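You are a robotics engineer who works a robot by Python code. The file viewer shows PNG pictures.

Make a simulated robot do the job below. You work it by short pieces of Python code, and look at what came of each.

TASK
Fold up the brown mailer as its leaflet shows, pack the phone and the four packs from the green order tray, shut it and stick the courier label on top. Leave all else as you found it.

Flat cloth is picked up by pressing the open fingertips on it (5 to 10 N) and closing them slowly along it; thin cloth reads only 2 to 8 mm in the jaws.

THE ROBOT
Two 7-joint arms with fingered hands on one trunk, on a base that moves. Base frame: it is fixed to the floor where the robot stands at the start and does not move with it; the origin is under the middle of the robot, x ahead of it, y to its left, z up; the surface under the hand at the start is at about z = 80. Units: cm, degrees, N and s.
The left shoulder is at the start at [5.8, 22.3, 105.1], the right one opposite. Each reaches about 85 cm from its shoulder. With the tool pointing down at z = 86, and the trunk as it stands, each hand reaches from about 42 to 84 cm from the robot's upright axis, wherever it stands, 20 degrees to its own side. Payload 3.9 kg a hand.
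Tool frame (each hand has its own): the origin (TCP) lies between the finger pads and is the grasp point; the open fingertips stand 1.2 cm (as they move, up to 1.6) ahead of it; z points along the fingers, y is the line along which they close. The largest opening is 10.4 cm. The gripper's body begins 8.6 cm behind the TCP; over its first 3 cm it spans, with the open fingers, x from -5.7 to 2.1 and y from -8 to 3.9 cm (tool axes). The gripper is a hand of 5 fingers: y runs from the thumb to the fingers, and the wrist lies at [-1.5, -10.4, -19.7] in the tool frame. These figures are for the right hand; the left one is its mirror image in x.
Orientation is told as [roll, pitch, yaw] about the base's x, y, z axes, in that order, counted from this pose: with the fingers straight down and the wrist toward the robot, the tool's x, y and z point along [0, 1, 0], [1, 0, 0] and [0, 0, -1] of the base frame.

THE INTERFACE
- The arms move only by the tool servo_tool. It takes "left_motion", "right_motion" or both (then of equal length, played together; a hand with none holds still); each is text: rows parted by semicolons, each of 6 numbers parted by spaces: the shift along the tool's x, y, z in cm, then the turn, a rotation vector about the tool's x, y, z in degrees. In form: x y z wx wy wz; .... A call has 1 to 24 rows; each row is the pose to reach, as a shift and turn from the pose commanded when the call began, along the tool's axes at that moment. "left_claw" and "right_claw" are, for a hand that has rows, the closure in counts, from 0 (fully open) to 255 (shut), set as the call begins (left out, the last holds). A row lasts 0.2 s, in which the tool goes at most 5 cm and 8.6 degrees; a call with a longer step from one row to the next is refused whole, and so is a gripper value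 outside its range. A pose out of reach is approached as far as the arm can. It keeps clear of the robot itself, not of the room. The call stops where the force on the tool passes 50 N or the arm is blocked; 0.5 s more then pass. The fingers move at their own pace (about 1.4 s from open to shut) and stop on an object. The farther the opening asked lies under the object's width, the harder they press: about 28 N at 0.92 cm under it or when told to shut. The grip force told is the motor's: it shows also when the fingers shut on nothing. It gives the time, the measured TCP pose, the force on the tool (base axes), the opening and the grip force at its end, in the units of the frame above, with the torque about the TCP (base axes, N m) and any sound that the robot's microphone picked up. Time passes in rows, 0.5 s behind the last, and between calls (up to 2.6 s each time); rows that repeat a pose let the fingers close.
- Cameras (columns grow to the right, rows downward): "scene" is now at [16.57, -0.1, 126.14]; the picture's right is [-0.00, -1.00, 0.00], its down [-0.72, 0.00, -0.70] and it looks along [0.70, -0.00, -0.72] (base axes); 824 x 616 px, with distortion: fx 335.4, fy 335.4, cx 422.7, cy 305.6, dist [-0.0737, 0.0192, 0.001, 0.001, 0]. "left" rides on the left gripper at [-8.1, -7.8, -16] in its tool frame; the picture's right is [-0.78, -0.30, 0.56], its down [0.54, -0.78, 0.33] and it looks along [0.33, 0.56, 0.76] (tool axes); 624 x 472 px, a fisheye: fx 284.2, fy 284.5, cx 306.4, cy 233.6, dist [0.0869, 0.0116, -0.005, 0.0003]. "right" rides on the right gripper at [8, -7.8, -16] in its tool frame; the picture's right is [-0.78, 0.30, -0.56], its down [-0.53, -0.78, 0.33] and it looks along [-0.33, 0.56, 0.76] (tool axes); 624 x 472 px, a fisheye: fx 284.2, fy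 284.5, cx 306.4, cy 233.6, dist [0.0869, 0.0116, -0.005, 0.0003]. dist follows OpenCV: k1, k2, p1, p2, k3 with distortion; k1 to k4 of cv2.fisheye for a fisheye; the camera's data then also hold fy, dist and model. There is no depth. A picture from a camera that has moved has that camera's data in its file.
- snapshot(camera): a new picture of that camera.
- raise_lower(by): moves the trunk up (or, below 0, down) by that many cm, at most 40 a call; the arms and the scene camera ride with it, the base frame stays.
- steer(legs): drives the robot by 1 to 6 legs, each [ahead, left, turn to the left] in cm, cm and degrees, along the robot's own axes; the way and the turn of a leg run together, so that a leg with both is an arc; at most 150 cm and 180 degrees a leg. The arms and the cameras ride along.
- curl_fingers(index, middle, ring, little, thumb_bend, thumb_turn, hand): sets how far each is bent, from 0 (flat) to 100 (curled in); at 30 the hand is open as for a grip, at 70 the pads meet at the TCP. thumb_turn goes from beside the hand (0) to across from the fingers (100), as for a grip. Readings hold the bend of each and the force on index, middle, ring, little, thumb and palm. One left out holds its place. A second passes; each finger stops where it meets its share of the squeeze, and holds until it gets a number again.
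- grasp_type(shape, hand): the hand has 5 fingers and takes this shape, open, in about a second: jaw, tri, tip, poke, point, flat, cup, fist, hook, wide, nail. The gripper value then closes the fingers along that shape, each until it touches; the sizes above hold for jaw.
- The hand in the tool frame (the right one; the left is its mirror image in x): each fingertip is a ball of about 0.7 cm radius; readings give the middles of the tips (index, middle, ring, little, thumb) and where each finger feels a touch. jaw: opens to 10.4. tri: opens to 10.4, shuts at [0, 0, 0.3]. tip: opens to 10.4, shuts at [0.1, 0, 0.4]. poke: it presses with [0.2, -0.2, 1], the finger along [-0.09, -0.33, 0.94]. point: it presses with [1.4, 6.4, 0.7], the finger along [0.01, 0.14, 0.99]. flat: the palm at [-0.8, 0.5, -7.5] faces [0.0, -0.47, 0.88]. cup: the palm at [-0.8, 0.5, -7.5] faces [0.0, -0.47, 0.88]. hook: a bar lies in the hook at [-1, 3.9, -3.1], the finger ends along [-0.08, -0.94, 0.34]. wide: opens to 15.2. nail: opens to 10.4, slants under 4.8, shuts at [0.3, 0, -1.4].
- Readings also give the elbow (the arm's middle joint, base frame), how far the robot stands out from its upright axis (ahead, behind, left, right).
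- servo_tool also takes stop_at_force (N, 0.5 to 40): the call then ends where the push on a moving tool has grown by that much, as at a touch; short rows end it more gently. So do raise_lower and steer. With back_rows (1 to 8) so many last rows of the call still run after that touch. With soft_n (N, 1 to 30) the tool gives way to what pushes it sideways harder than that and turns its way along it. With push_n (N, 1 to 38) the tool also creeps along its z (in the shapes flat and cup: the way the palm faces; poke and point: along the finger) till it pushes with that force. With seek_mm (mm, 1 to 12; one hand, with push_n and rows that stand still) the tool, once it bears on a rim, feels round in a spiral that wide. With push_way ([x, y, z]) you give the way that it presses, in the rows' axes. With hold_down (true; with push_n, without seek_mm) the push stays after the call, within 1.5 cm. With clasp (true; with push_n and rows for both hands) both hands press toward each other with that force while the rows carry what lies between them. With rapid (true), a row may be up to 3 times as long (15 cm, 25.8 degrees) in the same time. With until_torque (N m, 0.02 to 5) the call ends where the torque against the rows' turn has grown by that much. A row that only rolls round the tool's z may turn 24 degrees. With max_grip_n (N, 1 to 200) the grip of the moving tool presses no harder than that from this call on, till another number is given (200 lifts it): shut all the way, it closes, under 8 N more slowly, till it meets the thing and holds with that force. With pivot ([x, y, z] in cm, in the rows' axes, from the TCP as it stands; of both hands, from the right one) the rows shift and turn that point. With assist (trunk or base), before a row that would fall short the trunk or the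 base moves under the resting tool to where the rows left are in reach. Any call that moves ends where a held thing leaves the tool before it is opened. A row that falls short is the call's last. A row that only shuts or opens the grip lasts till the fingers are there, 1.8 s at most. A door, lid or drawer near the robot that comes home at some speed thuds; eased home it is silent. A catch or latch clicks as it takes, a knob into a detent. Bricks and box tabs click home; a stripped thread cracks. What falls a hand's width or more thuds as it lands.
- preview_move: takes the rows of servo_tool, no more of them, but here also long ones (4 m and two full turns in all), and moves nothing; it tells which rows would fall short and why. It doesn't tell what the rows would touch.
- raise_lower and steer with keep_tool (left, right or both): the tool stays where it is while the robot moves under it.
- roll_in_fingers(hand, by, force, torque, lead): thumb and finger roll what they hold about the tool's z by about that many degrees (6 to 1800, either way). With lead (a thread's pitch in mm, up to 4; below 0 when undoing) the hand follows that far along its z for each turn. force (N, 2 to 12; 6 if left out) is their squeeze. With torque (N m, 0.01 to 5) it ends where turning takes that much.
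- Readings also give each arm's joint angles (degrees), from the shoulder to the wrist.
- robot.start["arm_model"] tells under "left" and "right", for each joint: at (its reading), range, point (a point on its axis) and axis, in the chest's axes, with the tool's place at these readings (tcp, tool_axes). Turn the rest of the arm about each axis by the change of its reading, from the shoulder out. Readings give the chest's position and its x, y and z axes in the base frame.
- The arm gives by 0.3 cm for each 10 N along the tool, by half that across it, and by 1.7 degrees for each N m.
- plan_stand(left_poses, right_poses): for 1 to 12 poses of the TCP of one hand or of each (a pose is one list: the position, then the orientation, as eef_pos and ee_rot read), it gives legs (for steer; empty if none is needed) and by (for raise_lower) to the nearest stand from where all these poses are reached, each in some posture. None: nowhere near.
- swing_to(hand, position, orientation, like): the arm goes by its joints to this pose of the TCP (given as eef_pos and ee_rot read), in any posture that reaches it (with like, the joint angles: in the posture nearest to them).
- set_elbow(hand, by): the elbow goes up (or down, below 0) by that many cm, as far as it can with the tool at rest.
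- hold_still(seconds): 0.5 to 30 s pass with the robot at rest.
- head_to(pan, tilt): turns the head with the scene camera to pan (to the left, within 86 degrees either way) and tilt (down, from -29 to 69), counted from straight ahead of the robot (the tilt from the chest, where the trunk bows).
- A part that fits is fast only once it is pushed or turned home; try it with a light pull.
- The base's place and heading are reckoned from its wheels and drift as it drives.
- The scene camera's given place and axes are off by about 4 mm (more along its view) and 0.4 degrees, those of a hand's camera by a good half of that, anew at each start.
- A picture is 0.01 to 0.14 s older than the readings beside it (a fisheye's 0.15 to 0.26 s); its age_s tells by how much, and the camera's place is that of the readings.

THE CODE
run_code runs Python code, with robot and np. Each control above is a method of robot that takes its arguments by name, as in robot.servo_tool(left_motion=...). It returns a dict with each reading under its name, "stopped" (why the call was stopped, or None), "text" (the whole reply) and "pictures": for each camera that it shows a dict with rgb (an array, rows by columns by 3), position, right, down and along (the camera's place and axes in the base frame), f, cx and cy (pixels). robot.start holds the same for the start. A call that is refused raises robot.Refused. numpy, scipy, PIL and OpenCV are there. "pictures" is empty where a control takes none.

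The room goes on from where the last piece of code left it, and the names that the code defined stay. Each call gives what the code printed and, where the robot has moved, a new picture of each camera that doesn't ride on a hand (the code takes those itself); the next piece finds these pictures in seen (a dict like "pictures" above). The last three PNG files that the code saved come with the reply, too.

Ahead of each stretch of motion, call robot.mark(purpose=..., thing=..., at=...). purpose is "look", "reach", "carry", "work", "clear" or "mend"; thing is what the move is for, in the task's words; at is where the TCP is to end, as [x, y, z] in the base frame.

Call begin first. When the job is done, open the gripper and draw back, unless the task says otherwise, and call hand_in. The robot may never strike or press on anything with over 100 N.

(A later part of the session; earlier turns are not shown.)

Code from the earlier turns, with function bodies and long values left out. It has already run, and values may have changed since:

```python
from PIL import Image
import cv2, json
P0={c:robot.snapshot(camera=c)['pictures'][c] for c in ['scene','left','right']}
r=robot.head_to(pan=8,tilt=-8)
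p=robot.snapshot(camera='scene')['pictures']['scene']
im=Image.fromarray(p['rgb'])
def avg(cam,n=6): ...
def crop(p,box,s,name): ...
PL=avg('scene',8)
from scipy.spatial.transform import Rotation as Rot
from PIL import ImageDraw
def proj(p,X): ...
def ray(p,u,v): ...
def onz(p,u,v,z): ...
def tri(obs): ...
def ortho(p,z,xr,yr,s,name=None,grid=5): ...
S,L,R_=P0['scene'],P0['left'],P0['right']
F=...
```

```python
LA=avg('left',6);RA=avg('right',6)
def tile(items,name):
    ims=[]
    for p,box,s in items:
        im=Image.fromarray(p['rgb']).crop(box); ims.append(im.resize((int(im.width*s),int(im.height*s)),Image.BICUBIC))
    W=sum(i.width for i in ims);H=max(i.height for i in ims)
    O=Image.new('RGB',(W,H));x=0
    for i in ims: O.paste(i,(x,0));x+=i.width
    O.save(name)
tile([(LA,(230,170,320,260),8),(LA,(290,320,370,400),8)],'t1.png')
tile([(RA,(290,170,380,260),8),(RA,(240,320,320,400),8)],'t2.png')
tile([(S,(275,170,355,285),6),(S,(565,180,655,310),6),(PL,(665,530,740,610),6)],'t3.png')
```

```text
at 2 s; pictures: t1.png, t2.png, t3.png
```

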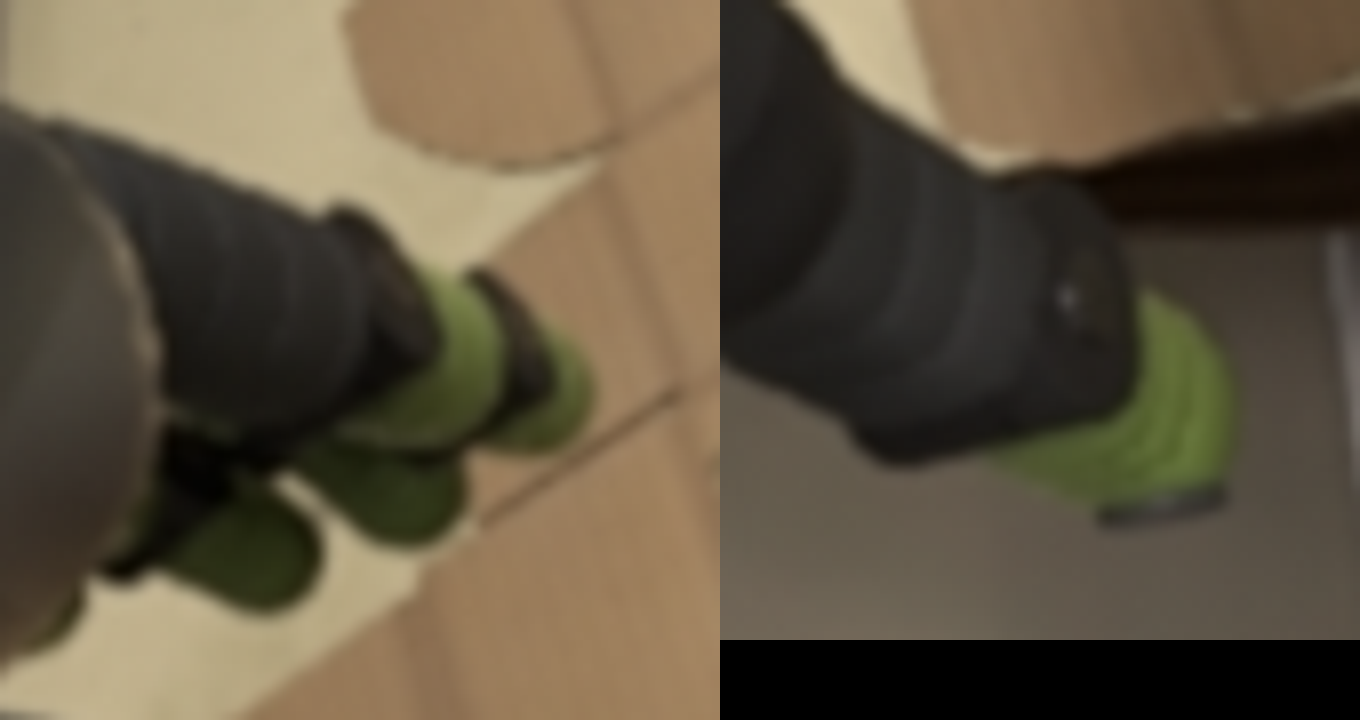

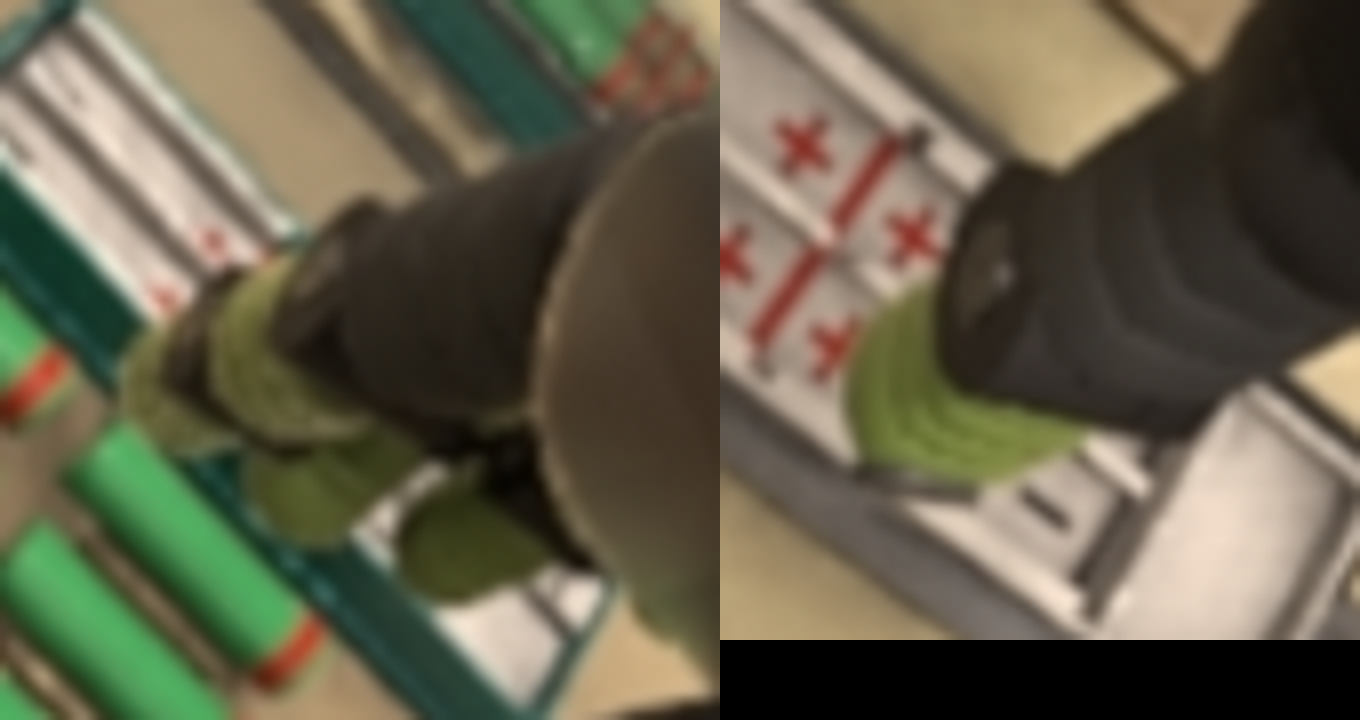

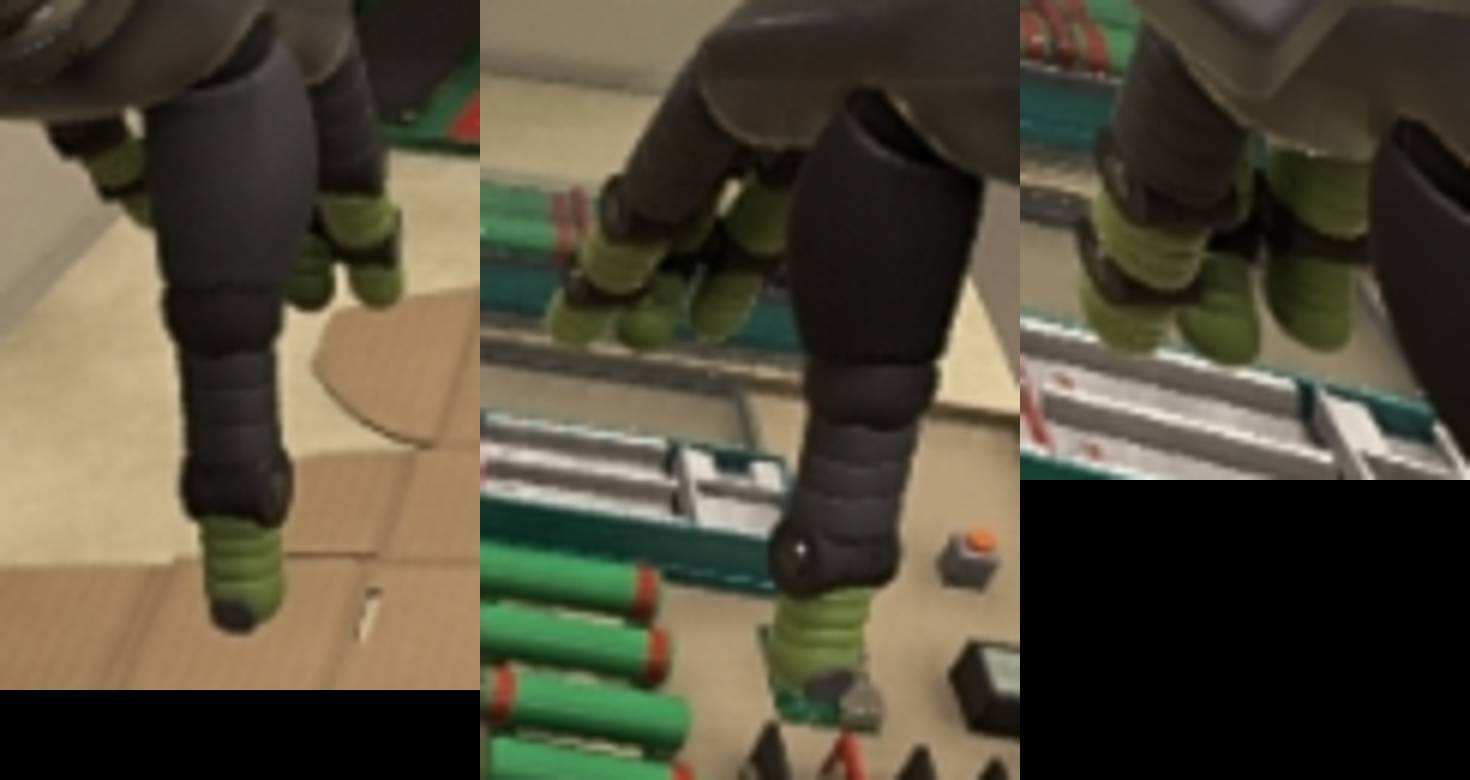

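```python
def h2(a,b): return ((a-.5)/2,(b-.5)/2)
def T(*o): 
    X,res=tri([(c,)+h2(a,b) for c,a,b in o]); return np.round(X,1),res
print('table NL',T((S,391,624),(L,458,709)))
print('table NR',T((S,1447,829),(R_,641,909)))
print('table FL',np.round(onz(L,*h2(470,230),79.8),1))
print('table FR',np.round(onz(R_,*h2(852,398),79.8),1))
print('shelf L top',T((S,541,111),(L,222,160),(PL,351*2,368*2)))
print('shelf R top',T((S,1487,167),(R_,1123,370),(PL,790*2,393*2)))
print('shelf R bot',T((S,1478,185),(R_,1112,376)))
print('tray NR',T((S,920,415),(L,776,118),(R_,538,153)))
print('tray FR',T((S,936,355),(L,734,46)))
print('tray NL',np.round(onz(L,*h2(474,296),80),1),'FL',np.round(onz(L,*h2(476,215),80.5),1))
print('cab corner',T((S,1407,511),(S,1407,511)) if 0 else '')
for z in (20,25,30): print('base front',z,np.round(onz(S,*h2(835,1132),z),1),np.round(onz(L,*h2(1060,770),z),1), np.round(onz(R_,*h2(130,760),z),1))
print('base vent',T((S,789,1193),(L,1050,858)),T((S,894,1193),(L,1130,822)))
print('leg L bottom',np.round(onz(S,*h2(620,912),0),1),'leg R',np.round(onz(S,*h2(1120,1040),0),1))
print('skirt',np.round(onz(S,*h2(450,1231),0),1),np.round(onz(S,*h2(600,915),0),1))
print('cab floor',np.round(onz(S,*h2(1137,1040),0),1),np.round(onz(S,*h2(1143,1231),0),1))
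for z in (75,80,85,90,95): print('cab top',z,np.round(onz(S,*h2(1407,511),z),1),np.round(onz(S,*h2(1648,900),z),1))
ortho(PL,80.5,(85,125),(-35,40),20,'oS.png');ortho(LA,80.5,(85,125),(-35,40),20,'oL.png');ortho(RA,80.5,(85,125),(-35,40),20,'oR.png')
```

```text
table NL (array([60.6, 44.7, 79.1]), array([0.13, 0.13]))
table NR (array([ 38.3, -46. ,  79.8]), array([0.02, 0.02]))
table FL [123.7  28.4  79.8]
table FR [102.5 -61.9  79.8]
shelf L top (array([109.1,  34.8, 113.5]), array([0.21, 0.16, 0.33]))
shelf R top (array([ 85.1, -59.1, 113.4]), array([0.25, 0.34, 0.17]))
shelf R bot (array([ 82.5, -56.7, 112.5]), array([0.14, 0.14]))
tray NR (array([ 96.8, -10.4,  80.5]), array([0.24, 0.15, 0.12]))
tray FR (array([108.5, -13.3,  83.6]), array([0.12, 0.12]))
tray NL [108.1  30.1  80. ] FL [124.5  26.3  80.5]
cab corner 
base front 20 [26.3  1.3 20. ] [28.9 -0.9 20. ] [24.8 -5.3 20. ]
base front 25 [25.8  1.2 25. ] [29.8 -0.6 25. ] [25.7 -5.9 25. ]
base front 30 [25.4  1.2 30. ] [30.7 -0.3 30. ] [26.7 -6.4 30. ]
base vent (array([19.9,  6.1, 26.3]), array([0.42, 0.42])) (array([19.8, -5.6, 27.2]), array([0., 0.]))
leg L bottom [61.4 41.6  0. ] leg R [ 39.9 -45.5   0. ]
skirt [15.7 56.7  0. ] [60.8 45.2  0. ]
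cab floor [ 39.9 -48.4   0. ] [ 15.8 -42.4   0. ]
cab top 75 [ 84.3 -74.   75. ] [ 34.3 -63.3  75. ]
cab top 80 [ 77.7 -66.7  80. ] [ 32.6 -57.1  80. ]
cab top 85 [ 71.  -59.5  85. ] [ 30.9 -50.9  85. ]
cab top 90 [ 64.4 -52.3  90. ] [ 29.1 -44.8  90. ]
cab top 95 [ 57.8 -45.1  95. ] [ 27.4 -38.6  95. ]
at 2 s; pictures: oS.png, oL.png, oR.png
```

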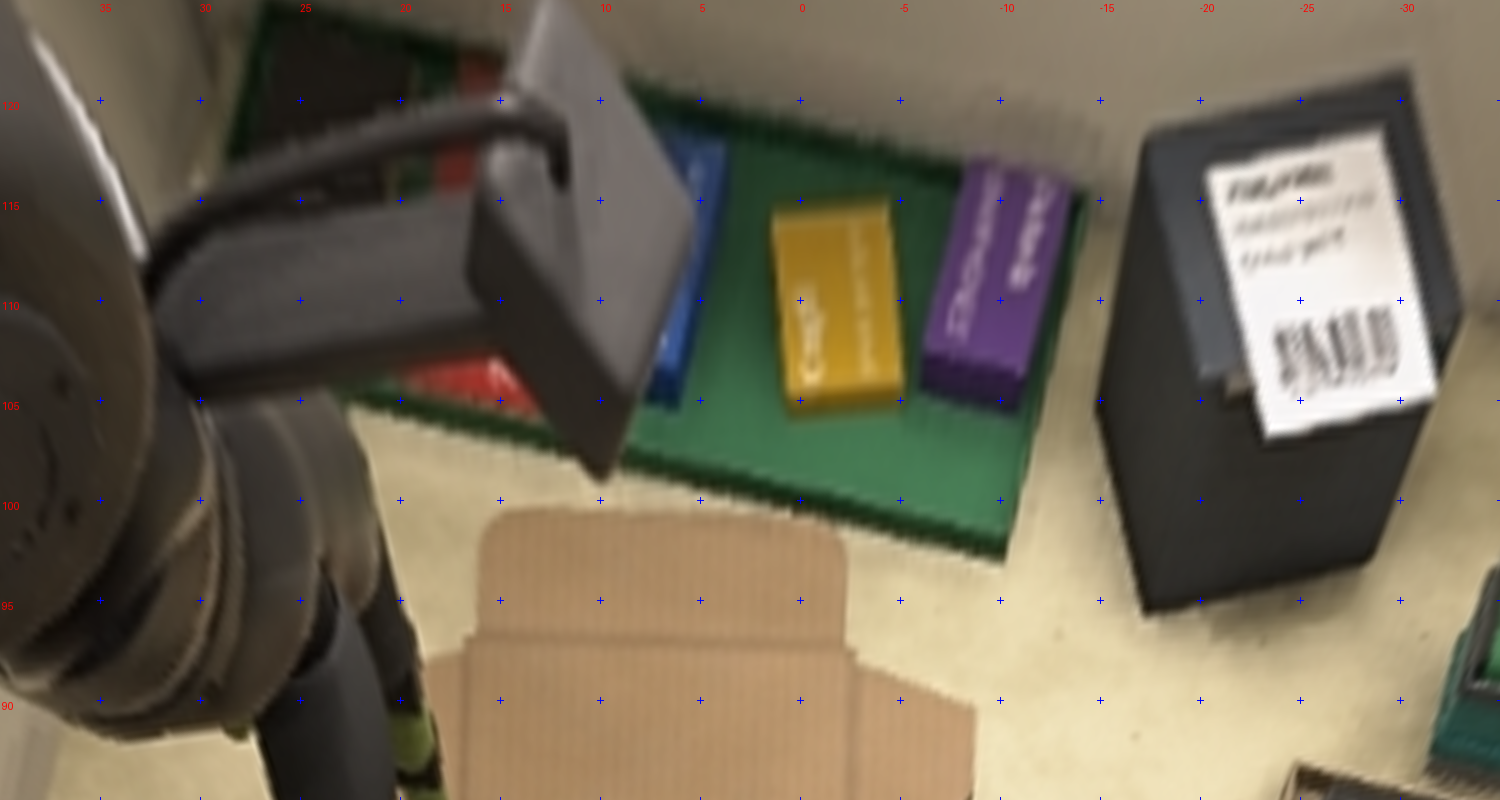

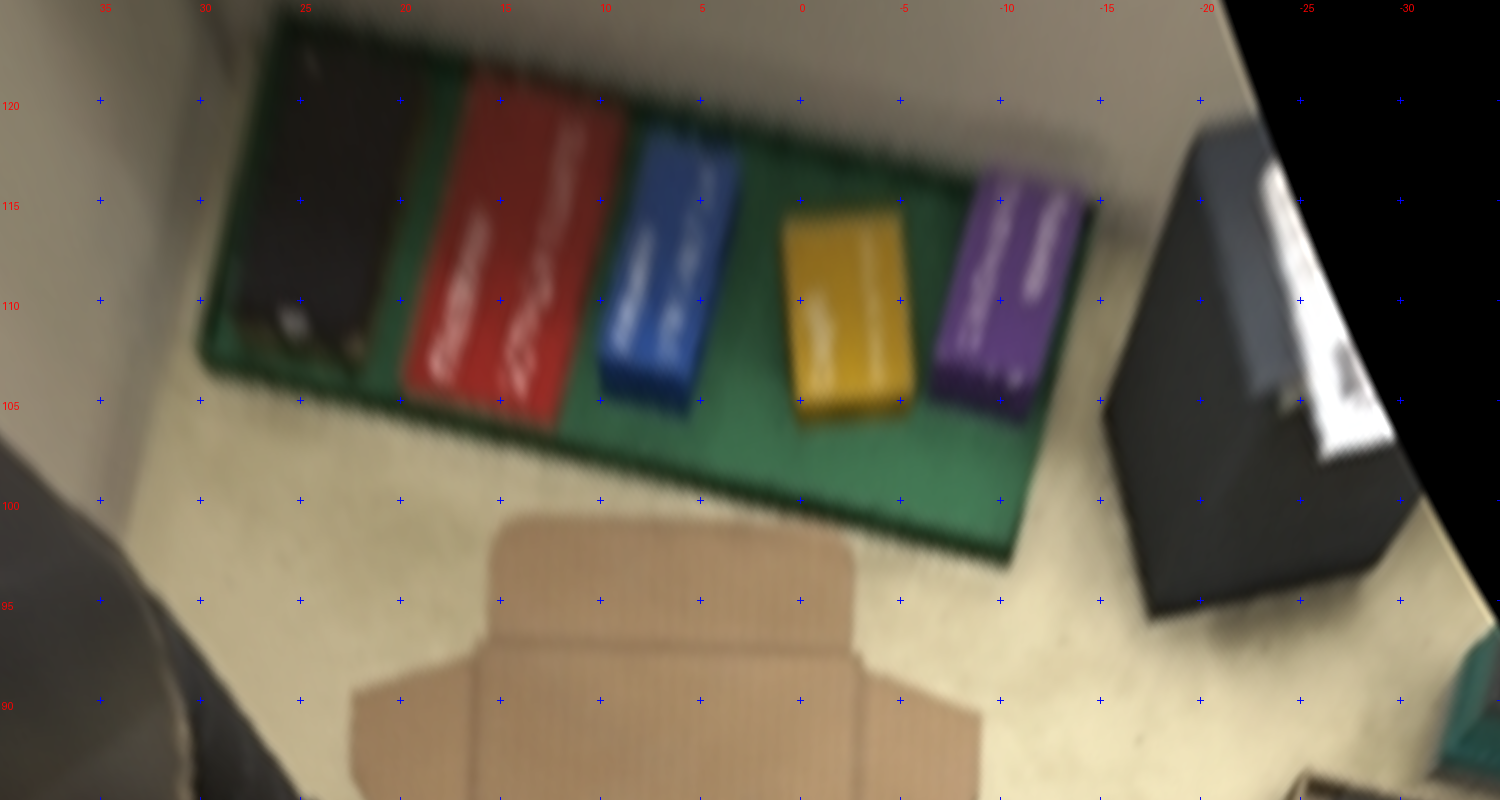

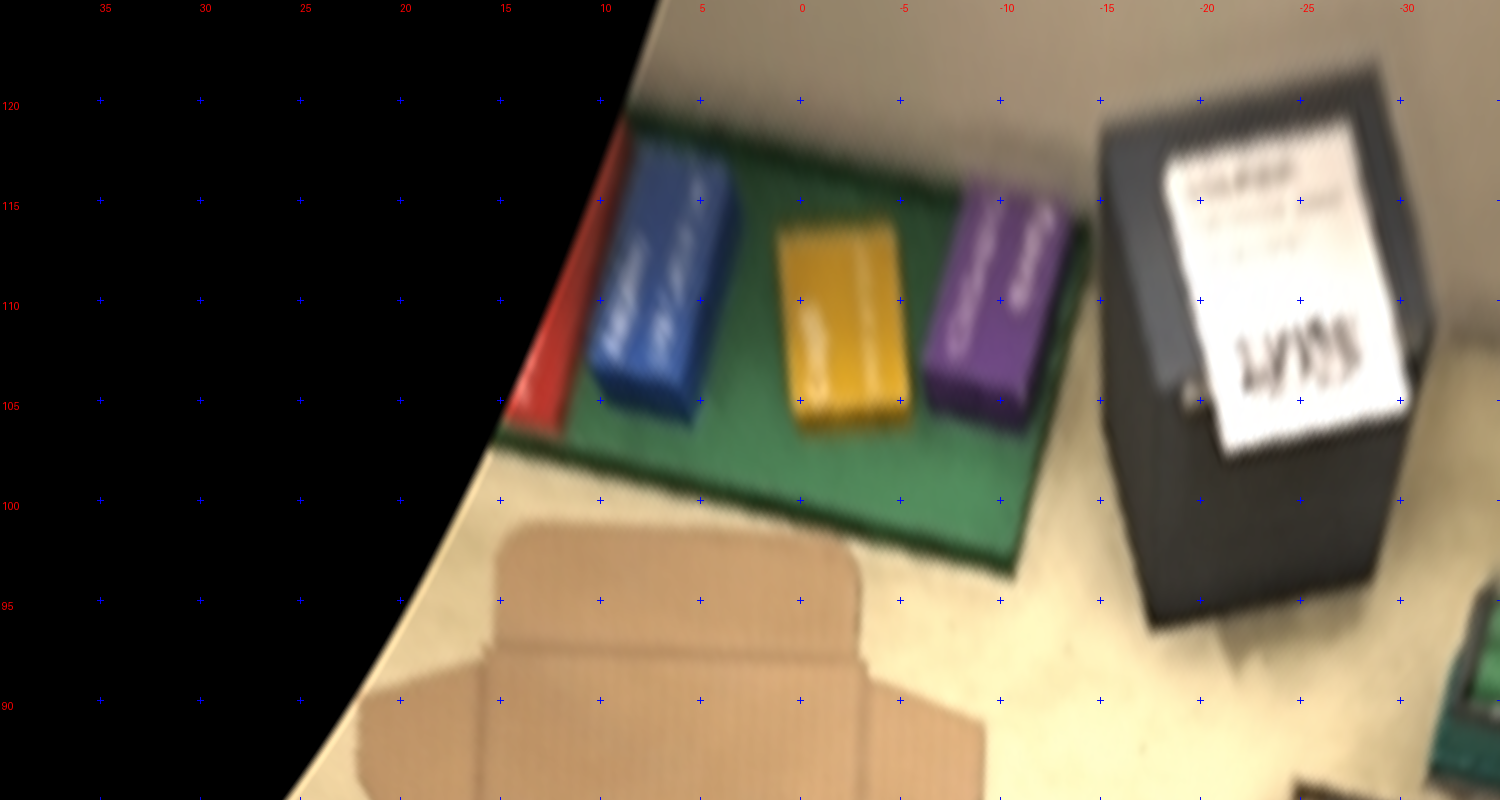

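```python
from scipy.optimize import least_squares
R0=np.array([[0,1,0],[1,0,0],[0,0,-1.]]).T
def RPY(r,p,y): return Rot.from_euler('xyz',[r,p,y],degrees=True).as_matrix()@R0
def toRPY(R): return Rot.from_matrix(R@R0.T).as_euler('xyz',degrees=True)
AM=robot.start['arm_model']
def fk(h,q,chest):
    m=AM[h]; cp,cR=chest
    R=np.eye(3);t=np.zeros(3);pts=[]
    for i in range(7):
        p=np.array(m['point'][i]);a=np.array(m['axis'][i]);a=a/np.linalg.norm(a)
        pts.append(R@p+t)
        Ri=Rot.from_rotvec(a*np.radians(q[i]-m['at'][i])).as_matrix()
        t=R@(p-Ri@p)+t;R=R@Ri
    tcp=R@np.array(m['tcp'])+t;TR=R@np.array(m['tool_axes']).T
    return cR@tcp+cp,cR@TR,np.array(pts)@cR.T+cp
def chest_of(r): return np.array(r['chest position']),np.array(r['chest axes']).T
ST=robot.start
for h in ('left','right'):
    p,R,pts=fk(h,ST[h+'_joint angles'],chest_of(ST));print(p.round(2),toRPY(R).round(1));print(pts.round(1))
def pose(r,h): return np.array(r[h+'_eef_pos'],float),RPY(*r[h+'_ee_rot'])
pr,Rr=pose(ST,'right')
def tl(X): return (Rr.T@(X-pr)).round(2)
def s3(a,b): return ((a-480)/6+565,b/6+180)
def r8(a,b): return (a/8+290,b/8+170)
def r8b(a,b): return ((a-720)/8+240,b/8+320)
for n,a,b in [('idxPIP',s3(615,205),r8(315,275)),('idxDIP',s3(565,290),r8(190,350)),('idxTip',s3(578,318),r8(180,395)),('thIP',s3(800,550),r8b(1000,272)),('thTip',s3(820,660),r8b(920,400)),('thNail',s3(835,690),r8b(925,490)),('thMCP',s3(875,370),r8b(1290,130)),('idxMCP',s3(735,70),r8(600,260)),('web',s3(860,92),(770/2,520/2))]:
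    X,res=tri([(S,)+a,(R_,)+b]);print(n,tl(X),res)
# overlay of tips
def overlay(p,pts,name,s=2,box=None,lines=()):
    im=Image.fromarray(p['rgb'])
    if box is None: box=(0,0,im.width,im.height)
    im=im.crop(box);im=im.resize((int(im.width*s),int(im.height*s)),Image.BICUBIC);D=ImageDraw.Draw(im)
    f=lambda uv:((uv[0]+.5-box[0])*s,(uv[1]+.5-box[1])*s)
    if len(pts):
        for uv in proj(p,pts):
            x,y=f(uv);D.ellipse([x-3,y-3,x+3,y+3],outline=(255,0,0))
    for ln in lines:
        ln=np.array(ln);Q=np.concatenate([np.linspace(ln[i],ln[i+1],8) for i in range(len(ln)-1)])
        uv=proj(p,Q)
        if (uv>-5000).all(): D.line([f(q) for q in uv],fill=(0,255,255),width=1)
    if name: im.save(name)
    return im
def tips(r,h):
    p,R=pose(r,h);return np.array(r[h+'_fingertips'])@R.T+p
overlay(RA,tips(ST,'right'),'a.png',6,(230,160,430,400))
overlay(S,np.r_[tips(ST,'right'),tips(ST,'left'),fk('left',ST['left_joint angles'],chest_of(ST))[2],fk('right',ST['right_joint angles'],chest_of(ST))[2],[L['position'],R_['position']]],'b.png',2)
```

```text
[ 53.62  12.36 100.83] [-0.  -0.1  0. ]
[[  5.8  15.4 105. ]
 [  5.8  22.3 105. ]
 [ 13.9  27.9 105.4]
 [ 33.7  39.4 107.3]
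 [ 38.   31.7 111.7]
 [ 43.1  13.9 120.5]
 [ 46.5  13.9 116.1]]
[ 50.67 -23.79  99.97] [ 0.  -0.1  0. ]
[[  5.8 -15.3 105. ]
 [  5.8 -22.3 105. ]
 [ 12.2 -29.6 103.3]
 [ 28.4 -45.8 100.7]
 [ 33.3 -39.9 106.9]
 [ 40.2 -25.3 119.7]
 [ 43.5 -25.3 115.3]]
idxPIP [ 1.92  3.94 -3.84] [0.09 0.09]
idxDIP [ 1.46  5.24 -0.79] [0.22 0.22]
idxTip [ 0.97  5.3  -0.03] [0.12 0.12]
thIP [ 0.94 -5.21 -1.83] [0. 0.]
thTip [ 0.04 -5.98  0.34] [0.09 0.09]
thNail [-0.28 -6.53  0.63] [0.02 0.02]
thMCP [ 1.14 -4.61 -5.55] [0.27 0.27]
idxMCP [ 2.86  0.23 -8.94] [0.05 0.05]
web [ 2.06 -2.39 -9.85] [0.09 0.09]
at 2 s; pictures: a.png, b.png
```

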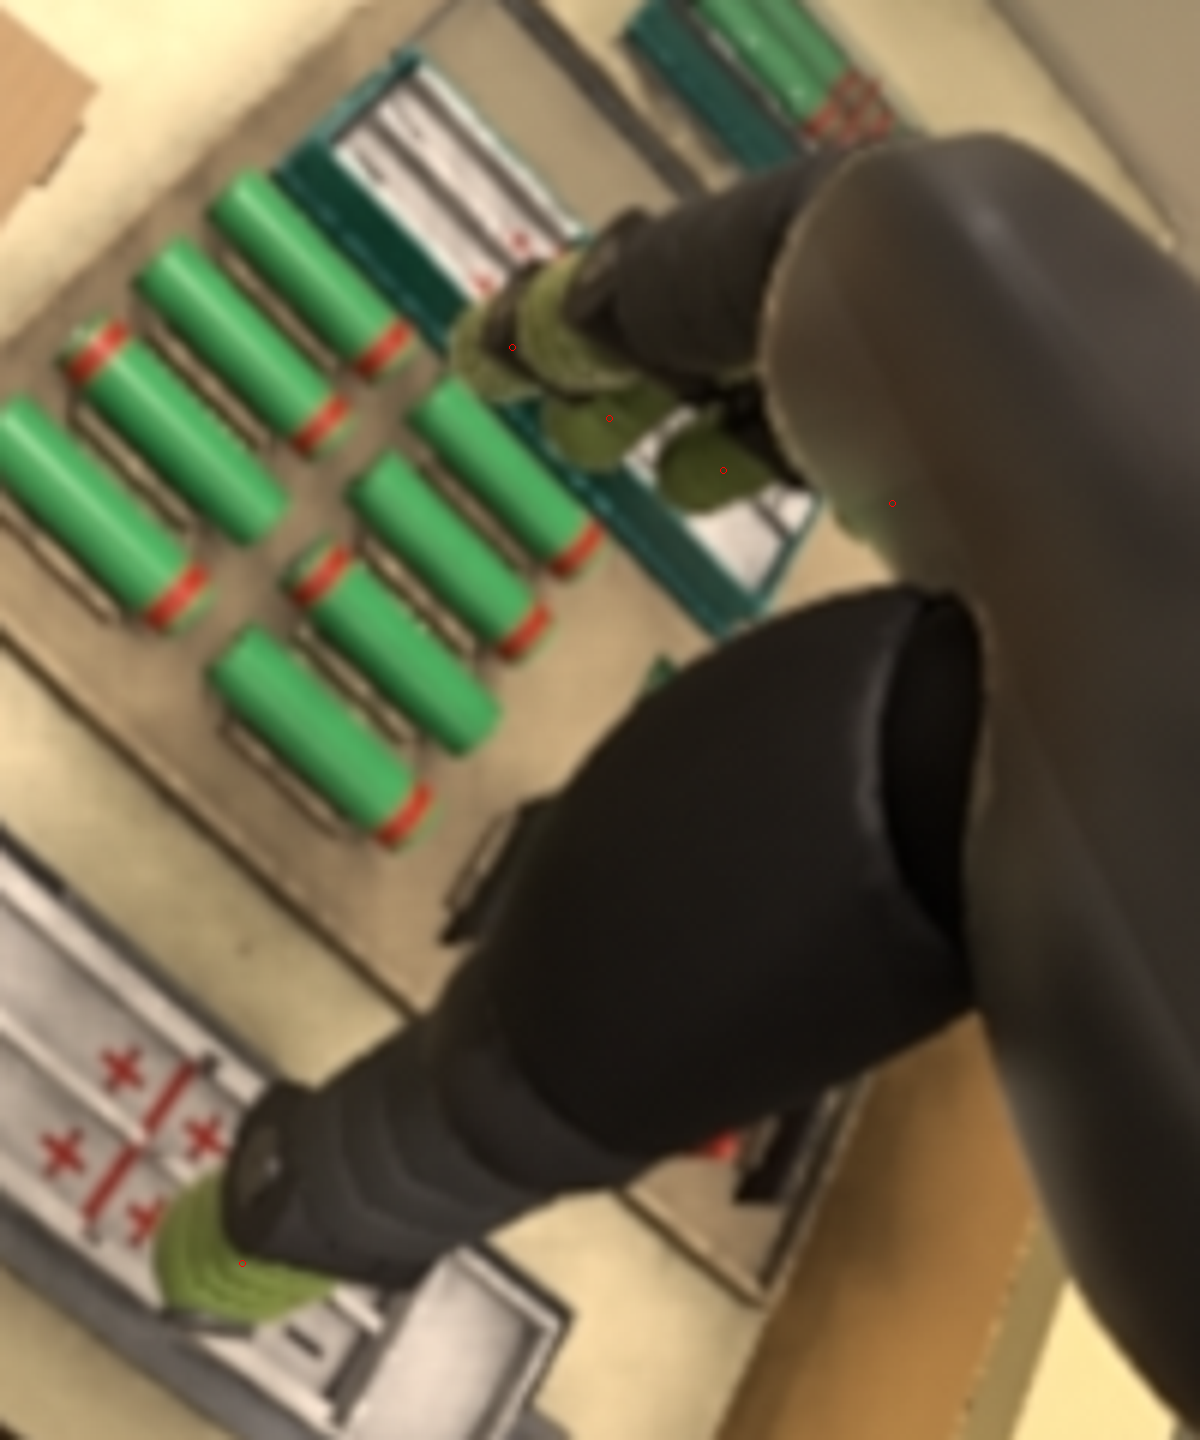

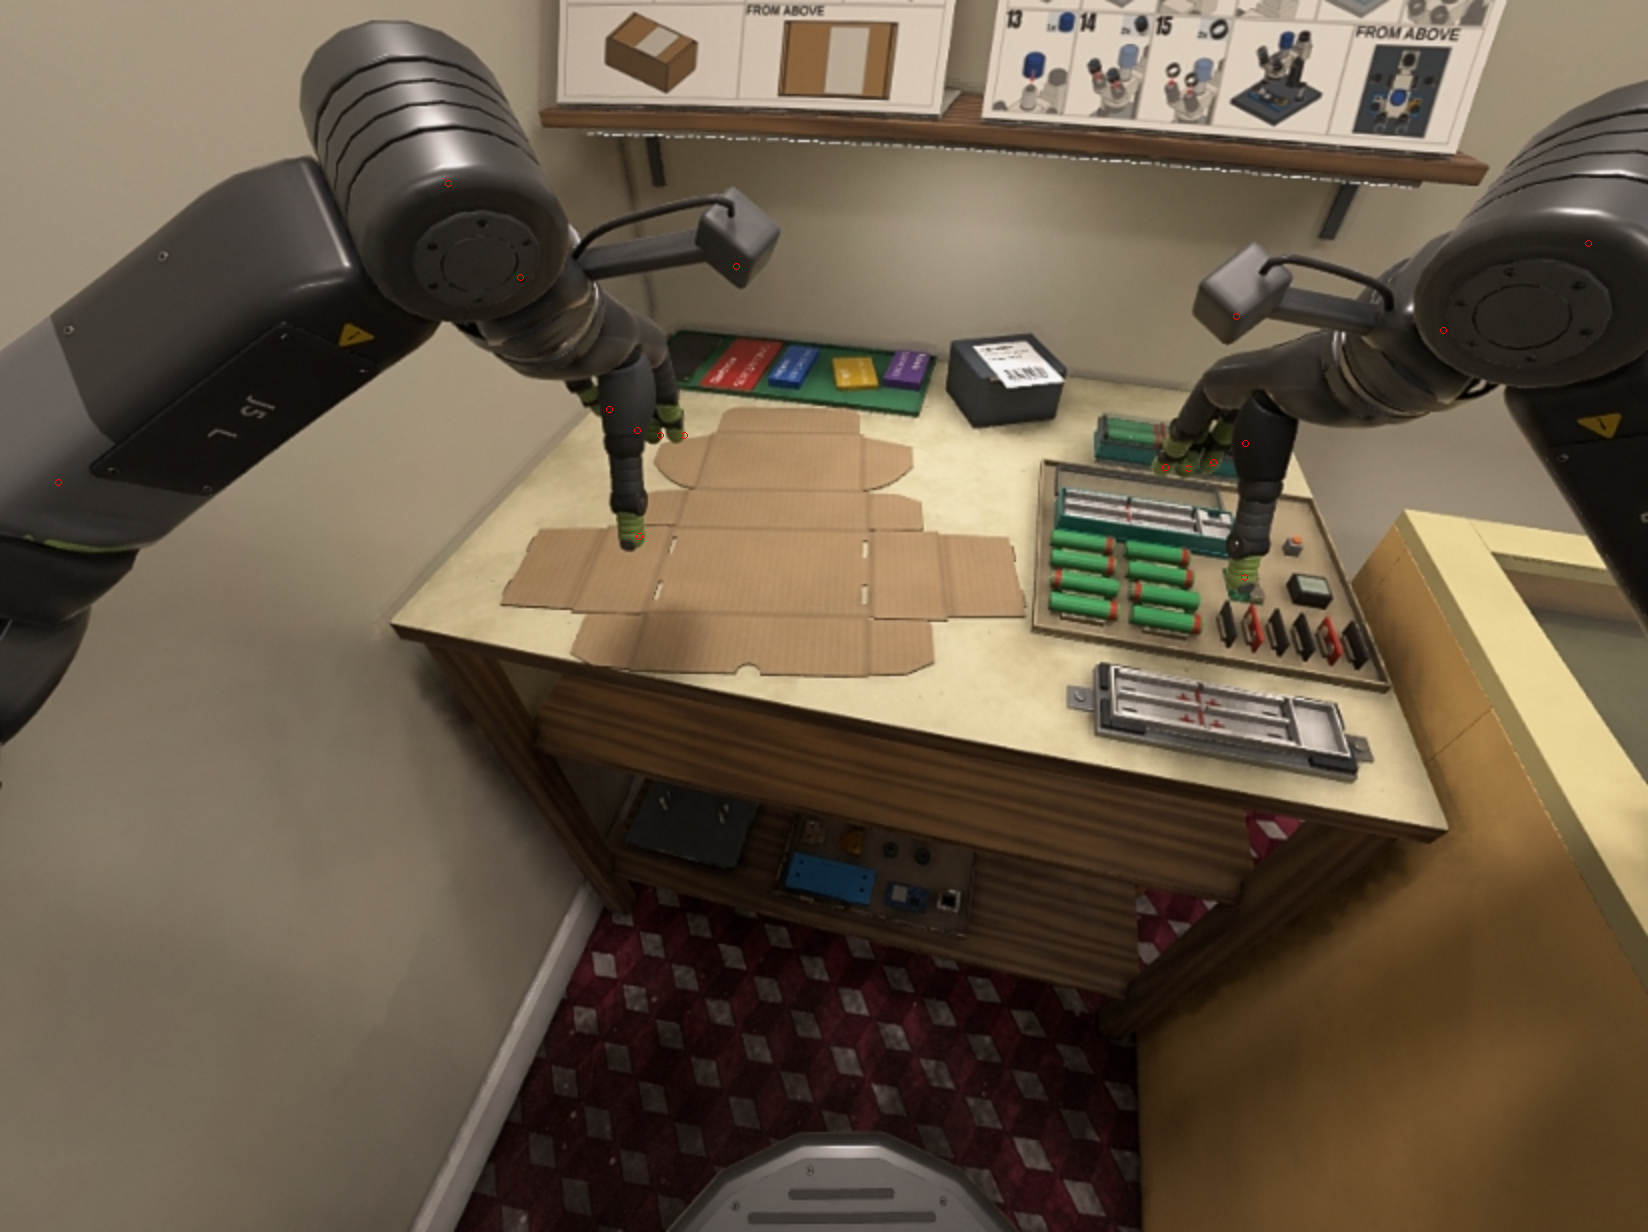

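```python
from scipy.spatial.transform import Slerp
def rowstr(p0,Rc,poses):
    out=[]
    for p,R in poses:
        d=Rc.T@(np.asarray(p)-p0);w=Rot.from_matrix(Rc.T@R).as_rotvec(degrees=True)
        out.append(' '.join(f'{v:.3f}' for v in np.r_[d,w]))
    return '; '.join(out)
def ORI(yaw=0,tilt=0,side=0):
    # tilt>0: fingers point ahead (along tool y), side>0: fingers lean to tool +x ; then yaw about base z
    return Rot.from_euler('z',yaw,degrees=True).as_matrix()@Rot.from_euler('y',-tilt,degrees=True).as_matrix()@Rot.from_euler('x',side,degrees=True).as_matrix()@R0
print(ORI(0,45).round(2),ORI(0,0,20).round(2))
CUR=r=robot.snapshot(camera='scene');print(r.keys())
p0,Rc=pose(ST,'right')
a=robot.preview_move(right_motion=rowstr(p0,Rc,[([58,-5,90],ORI(20,45)),([52,0,85],ORI(20,45))]));print(a)
a=robot.preview_move(right_motion=rowstr(p0,Rc,[([70,-10,95],ORI(60,30)),([91,-4,85],ORI(90,45))]));print(a)
for ps in ([[114,24,83,0,-10,20]],[[114,24,83,0,-20,30]],[[110,-9,83,0,-10,0]]):
    print(robot.plan_stand(right_poses=ps)); print(robot.plan_stand(left_poses=ps))
```

```text
[[ 0.    0.71  0.71]
 [ 1.    0.    0.  ]
 [ 0.    0.71 -0.71]] [[ 0.    1.    0.  ]
 [ 0.94  0.    0.34]
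 [ 0.34  0.   -0.94]]
dict_keys(['stopped', 'text', 'taken', 'pictures'])
{'stopped': None, 'text': 'right hand would fall short: row 1, 2 (row 1: joint 5 at its end (1 is at the shoulder); short by 5.2 cm and 11.0 degrees; another posture of the arm reaches the last pose; with assist the robot looks for a place from which the rows are in reach)\nright fingertips at the last pose, as now bent (base frame): [[55.8, 1.9, 88.9], [56.5, 0.4, 88.9], [56.8, -1.3, 89.2], [55.9, -3.2, 90.4], [48.2, -1.5, 80.7]]', 'right hand would fall short': 'row 1, 2 (row 1: joint 5 at its end (1 is at the shoulder); short by 5.2 cm and 11.0 degrees; another posture of the arm reaches the last pose; with assist the robot looks for a place from which the rows are in reach)', 'right fingertips at the last pose, as now bent (base frame)': [[55.8, 1.9, 88.9], [56.5, 0.4, 88.9], [56.8, -1.3, 89.2], [55.9, -3.2, 90.4], [48.2, -1.5, 80.7]], 'pictures': {}}
{'stopped': None, 'text': 'right hand would fall short: row 1, 2 (row 1: joint 7 at its end (1 is at the shoulder); short by 8.8 cm and 25.0 degrees; no clear posture reaches the last pose from here; it does with the base 30.0 cm ahead and 0.0 to the left; with assist the robot looks for a place from which the rows are in reach)\nright fingertips at the last pose, as now bent (base frame): [[90.3, 0.2, 89.0], [92.0, 0.4, 89.0], [93.7, 0.1, 89.3], [95.2, -1.4, 90.5], [90.9, -8.1, 80.8]]', 'right hand would fall short': 'row 1, 2 (row 1: joint 7 at its end (1 is at the shoulder); short by 8.8 cm and 25.0 degrees; no clear posture reaches the last pose from here; it does with the base 30.0 cm ahead and 0.0 to the left; with assist the robot looks for a place from which the rows are in reach)', 'right fingertips at the last pose, as now bent (base frame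)': [[90.3, 0.2, 89.0], [92.0, 0.4, 89.0], [93.7, 0.1, 89.3], [95.2, -1.4, 90.5], [90.9, -8.1, 80.8]], 'pictures': {}}
{'stopped': None, 'text': 'legs: [[22.5, 15.0, 0.0], [0.0, 0.0, 60.0]]\nby: -10.0', 'legs': [[22.5, 15.0, 0.0], [0.0, 0.0, 60.0]], 'by': -10.0, 'pictures': {}}
{'stopped': None, 'text': 'legs: [[22.5, 7.5, 0.0], [0.0, 0.0, -60.0]]\nby: -10.0', 'legs': [[22.5, 7.5, 0.0], [0.0, 0.0, -60.0]], 'by': -10.0, 'pictures': {}}
{'stopped': None, 'text': 'legs: [[22.5, 15.0, 0.0], [0.0, 0.0, 60.0]]\nby: -10.0', 'legs': [[22.5, 15.0, 0.0], [0.0, 0.0, 60.0]], 'by': -10.0, 'pictures': {}}
{'stopped': None, 'text': 'legs: [[22.5, 7.5, 0.0], [0.0, 0.0, -60.0]]\nby: -10.0', 'legs': [[22.5, 7.5, 0.0], [0.0, 0.0, -60.0]], 'by': -10.0, 'pictures': {}}
{'stopped': None, 'text': 'legs: [[22.5, 0.0, 0.0], [0.0, 0.0, 30.0]]\nby: -10.0', 'legs': [[22.5, 0.0, 0.0], [0.0, 0.0, 30.0]], 'by': -10.0, 'pictures': {}}
{'stopped': None, 'text': 'legs: [[22.5, 0.0, 0.0], [0.0, 0.0, -60.0]]\nby: -10.0', 'legs': [[22.5, 0.0, 0.0], [0.0, 0.0, -60.0]], 'by': -10.0, 'pictures': {}}
at 2 s; pictures: scene
```

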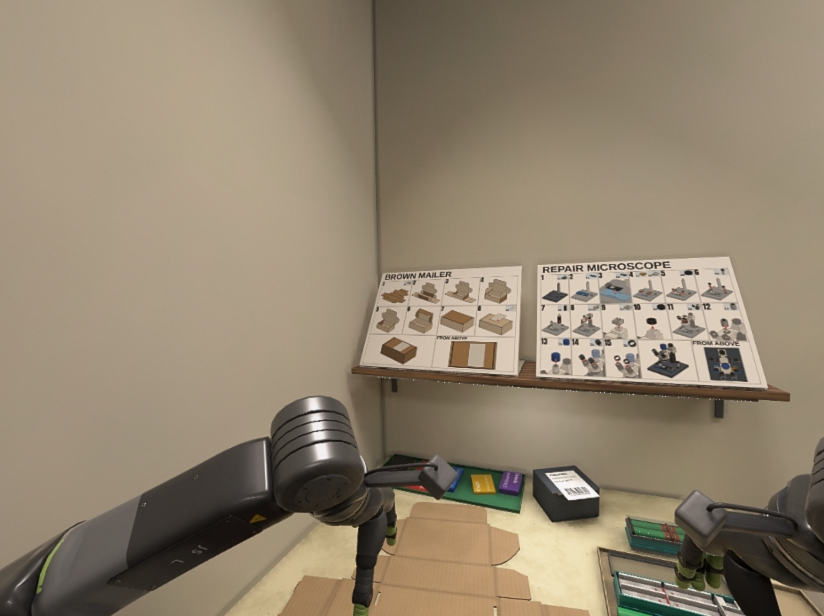

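```python
def rv(a,deg):
    t=np.radians(deg);K=np.array([[0,-a[2],a[1]],[a[2],0,-a[0]],[-a[1],a[0],0]]);return np.eye(3)+np.sin(t)*K+(1-np.cos(t))*K@K
MOD={h:dict(P=np.array(AM[h]['point']),A=np.array([np.array(a)/np.linalg.norm(a) for a in AM[h]['axis']]),at=np.array(AM[h]['at']),rng=np.array(AM[h]['range']),tcp=np.array(AM[h]['tcp']),TR=Rot.from_matrix(np.array(AM[h]['tool_axes']).T).as_matrix()) for h in AM}
def fkj(h,q,chest):
    m=MOD[h];cp,cR=chest;R=cR.copy();t=cp.copy();pts=[];axs=[]
    for i in range(7):
        p=m['P'][i];pts.append(R@p+t);axs.append(R@m['A'][i])
        Ri=rv(m['A'][i],q[i]-m['at'][i]);t=R@(p-Ri@p)+t;R=R@Ri
    return R@m['tcp']+t,R@m['TR'],np.array(pts),np.array(axs)
def swivel(h,pts):
    s,e,w=pts[1],pts[3],pts[5];n=(w-s)/np.linalg.norm(w-s)
    d=np.array([0,0,-1.]);d=d-n*(d@n);d/=np.linalg.norm(d);o=np.cross(n,d)*(1 if h=='right' else -1)
    v=e-s;return np.degrees(np.arctan2(v@o,v@d))
def ik(h,p,R,chest,q0,sw=None,it=60):
    q=np.array(q0,float)
    for k in range(it):
        t,TR,pts,axs=fkj(h,q,chest)
        e=np.r_[p-t,20*Rot.from_matrix(R@TR.T).as_rotvec()]
        J=np.vstack([np.cross(axs,t-pts).T,20*axs.T])
        if sw is not None:
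            s0=swivel(h,pts);g=np.zeros(7)
            for j in range(4):
                pp=pts.copy();pp[j+1:]+=1e-4*np.cross(axs[j],pts[j+1:]-pts[j]);g[j]=np.radians(swivel(h,pp)-s0)/1e-4
            J=np.vstack([J,10*g]);e=np.r_[e,10*np.radians((sw-s0+180)%360-180)]
        if np.linalg.norm(e)<0.02: break
        dq=J.T@np.linalg.solve(J@J.T+0.5*np.eye(len(e)),e);dq=np.degrees(dq);m=np.abs(dq).max()
        q+=dq*min(1,20/m);q[3]=max(q[3],3)
    return q,np.linalg.norm(e),pts
def wrap(q): return (np.array(q)+180)%360-180
def flip(q): q=np.array(q,float);q[4]+=180;q[5]*=-1;q[6]+=180;return wrap(q)
def margin(h,q): r=MOD[h]['rng'];return np.minimum(q-r[:,0],r[:,1]-q)
CH=chest_of(ST)
for h in MOD:
    q=ST[h+'_joint angles'];print(h,swivel(h,fkj(h,q,CH)[2]),fkj(h,flip(q),CH)[0],toRPY(fkj(h,flip(q),CH)[1]))
NW=np.array([0.240,0.971,0]);NB=np.array([0.971,-0.240,0]);WL=58.0
print('wall',np.array([60.6,44.7,0])@NW,np.array([123.7,28.4,0])@NW,np.array([109.1,34.8,0])@NW,'back',np.array([123.7,28.4,0])@NB,np.array([102.5,-61.9,0])@NB,'shelf',np.array([109.1,34.8,0])@NB,np.array([85.1,-59.1,0])@NB,'front',np.array([38.3,-46,0])@NB)
def scan(h,p,R,chest,sws=(30,45,60,75,90,105)):
    q=np.array(ST[h+'_joint angles'])
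    for sw in sws:
        q1,e,pts=ik(h,np.array(p,float),R,chest,q,sw)
        if e>0.3: print('  sw',sw,'fail',round(e,1));continue
        q1=wrap(q1)
        if q1[5]<0:q1=flip(q1)
        print('  sw',sw,q1.round(0),'m',margin(h,q1).min().round(0),'flip',flip(q1)[4:].round(0),margin(h,flip(q1)).min().round(0),'elbow',pts[3].round(0),'wall',round(WL-pts[3]@NW,1))
def shifted(dx,dy=0,dz=0,yaw=0):
    Rz=rv([0,0,1],yaw);return Rz@CH[0]+[dx,dy,dz],Rz@CH[1]
C2=shifted(10)
for n,h,p,R in [('front','right',[54,0,85],ORI(25,45)),('lid side','right',[91,2,85],ORI(80,45)),('lid far','right',[96,2,81],ORI(20,-20)),('side','right',[64,-13,85],ORI(90,45)),('sidepinch','right',[64,-3,85],ORI(90,0)),('hold','left',[60,13,81],ORI(0,0)),('hold30','left',[60,13,81],ORI(-30,0)),('lside','left',[64,6,85],ORI(-90,0)),('lside2','left',[64,18,85],ORI(-90,45))]:
    print(n);scan(h,p,R,C2,(30,50,70,90))
```

```text
left -73.6594990049021 [ 53.61953821  12.37047775 100.82808572] [-0.01749049 -0.11726454  0.04044547]
right -57.63931386522121 [ 50.66522911 -23.80553117  99.95951984] [ 0.0089388  -0.13743889  0.02411323]
wall 57.947700000000005 57.264399999999995 59.974799999999995 back 113.2967 114.3835 shelf 97.58409999999999 96.81609999999999 front 48.229299999999995
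front
  sw 30 [  -6.  -22.  -20.  138. -173.   52.  149.] m -9.0 flip [  7. -52. -31.] 1.0 elbow [10. -9. 75.] wall 64.8
  sw 50 [ -12.  -39.  -14.  138. -165.   55.  125.] m -16.0 flip [ 15. -55. -55.] -16.0 elbow [ 8. -1. 81.] wall 57.1
  sw 70 [ -17.  -57.  -10.  138. -159.   61.  104.] m -34.0 flip [ 21. -61. -76.] -34.0 elbow [10.  5. 88.] wall 50.6
  sw 90 [ -23.  -75.   -6.  138. -156.   69.   84.] m -52.0 flip [ 24. -69. -96.] -52.0 elbow [13.  9. 97.] wall 45.8
lid side
  sw 30 fail 29.1
  sw 50 fail 9.2
  sw 70 fail 34.2
  sw 90 fail 33.3
lid far
  sw 30 fail 33.9
  sw 50 fail 36.5
  sw 70 fail 36.4
  sw 90 fail 37.4
side
  sw 30 [  55.   -7.   35.   74. -118.  124.  107.] m -9.0 flip [  62. -124.  -73.] -9.0 elbow [ 40. -19.  83.] wall 67.1
  sw 50 [  64.  -15.   53.   74. -140.  133.   97.] m -18.0 flip [  40. -133.  -83.] -18.0 elbow [ 42. -15.  87.] wall 62.5
  sw 70 [  74.  -21.   73.   74. -167.  139.   81.] m -24.0 flip [  13. -139.  -99.] -24.0 elbow [ 44. -13.  92.] wall 59.5
  sw 90 [ 87. -22.  94.  74. 163. 138.  63.] m -23.0 flip [ -17. -138. -117.] -23.0 elbow [ 46. -12.  98.] wall 58.5
sidepinch
  sw 30 [  62.  -26.   18.   81. -172.  126.  103.] m -11.0 flip [   8. -126.  -77.] -11.0 elbow [40. -8. 88.] wall 56.3
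  sw 50 [ 69. -37.  37.  81. 164. 125.  87.] m -14.0 flip [ -16. -125.  -93.] -14.0 elbow [40. -3. 93.] wall 51.7
  sw 70 [ 81. -46.  61.  81. 141. 119.  73.] m -23.0 flip [ -39. -119. -107.] -23.0 elbow [39. -0. 98.] wall 48.7
  sw 90 [ 99. -49.  90.  81. 123. 109.  63.] m -26.0 flip [ -57. -109. -117.] -26.0 elbow [ 39.   1. 105.] wall 47.6
hold
  sw 30 [ 34. -31.   5. 120. 151. 101. 161.] m -8.0 flip [ -29. -101.  -19.] -8.0 elbow [29.  6. 80.] wall 45.4
  sw 50 [ 38. -47.  18. 120. 140.  91. 146.] m -24.0 flip [-40. -91. -34.] -24.0 elbow [28. -1. 86.] wall 52.4
  sw 70 [ 52. -62.  41. 120. 132.  79. 133.] m -39.0 flip [-48. -79. -47.] -39.0 elbow [28. -6. 94.] wall 56.9
  sw 90 [ 88. -70.  85. 120. 127.  65. 121.] m -47.0 flip [-53. -65. -59.] -47.0 elbow [ 29.  -8. 103.] wall 58.5
hold30
  sw 30 [ 40. -27.  14. 117. 171. 112. 136.] m -7.0 flip [  -9. -112.  -44.] -4.0 elbow [32.  8. 80.] wall 42.4
  sw 50 [ 47. -42.  30. 117. 156. 107. 119.] m -19.0 flip [ -24. -107.  -61.] -19.0 elbow [32.  1. 86.] wall 49.0
  sw 70 [ 63. -54.  53. 117. 143.  98. 103.] m -31.0 flip [-37. -98. -77.] -31.0 elbow [33. -3. 94.] wall 53.3
  sw 90 [ 92. -60.  89. 117. 133.  86.  90.] m -37.0 flip [-47. -86. -90.] -37.0 elbow [ 34.  -5. 103.] wall 54.7
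lside
  sw 30 [  62.  -24.   20.   83. -171.  129.  101.] m -14.0 flip [   9. -129.  -79.] -14.0 elbow [41. 10. 88.] wall 38.8
  sw 50 [ 69. -35.  39.  83. 163. 128.  84.] m -13.0 flip [ -17. -128.  -96.] -13.0 elbow [40.  5. 92.] wall 43.9
  sw 70 [ 82. -43.  62.  83. 140. 121.  69.] m -20.0 flip [ -40. -121. -111.] -20.0 elbow [40.  1. 98.] wall 47.2
  sw 90 [ 99. -46.  90.  83. 121. 111.  59.] m -23.0 flip [ -59. -111. -121.] -23.0 elbow [ 40.   0. 105.] wall 48.3
lside2
  sw 30 [  58.   -2.   39.   69. -117.  127.  105.] m -12.0 flip [  63. -127.  -75.] -12.0 elbow [41. 23. 84.] wall 26.2
  sw 50 [  66.   -9.   56.   69. -140.  137.   95.] m -22.0 flip [  40. -137.  -85.] -22.0 elbow [44. 19. 88.] wall 29.4
  sw 70 [  76.  -14.   75.   69. -169.  142.   79.] m -27.0 flip [  11. -142. -101.] -27.0 elbow [46. 16. 93.] wall 31.1
  sw 90 [ 87. -15.  95.  69. 160. 141.  60.] m -26.0 flip [ -20. -141. -120.] -26.0 elbow [47. 16. 98.] wall 31.2
at 2 s; pictures: none, as the robot has not moved
```

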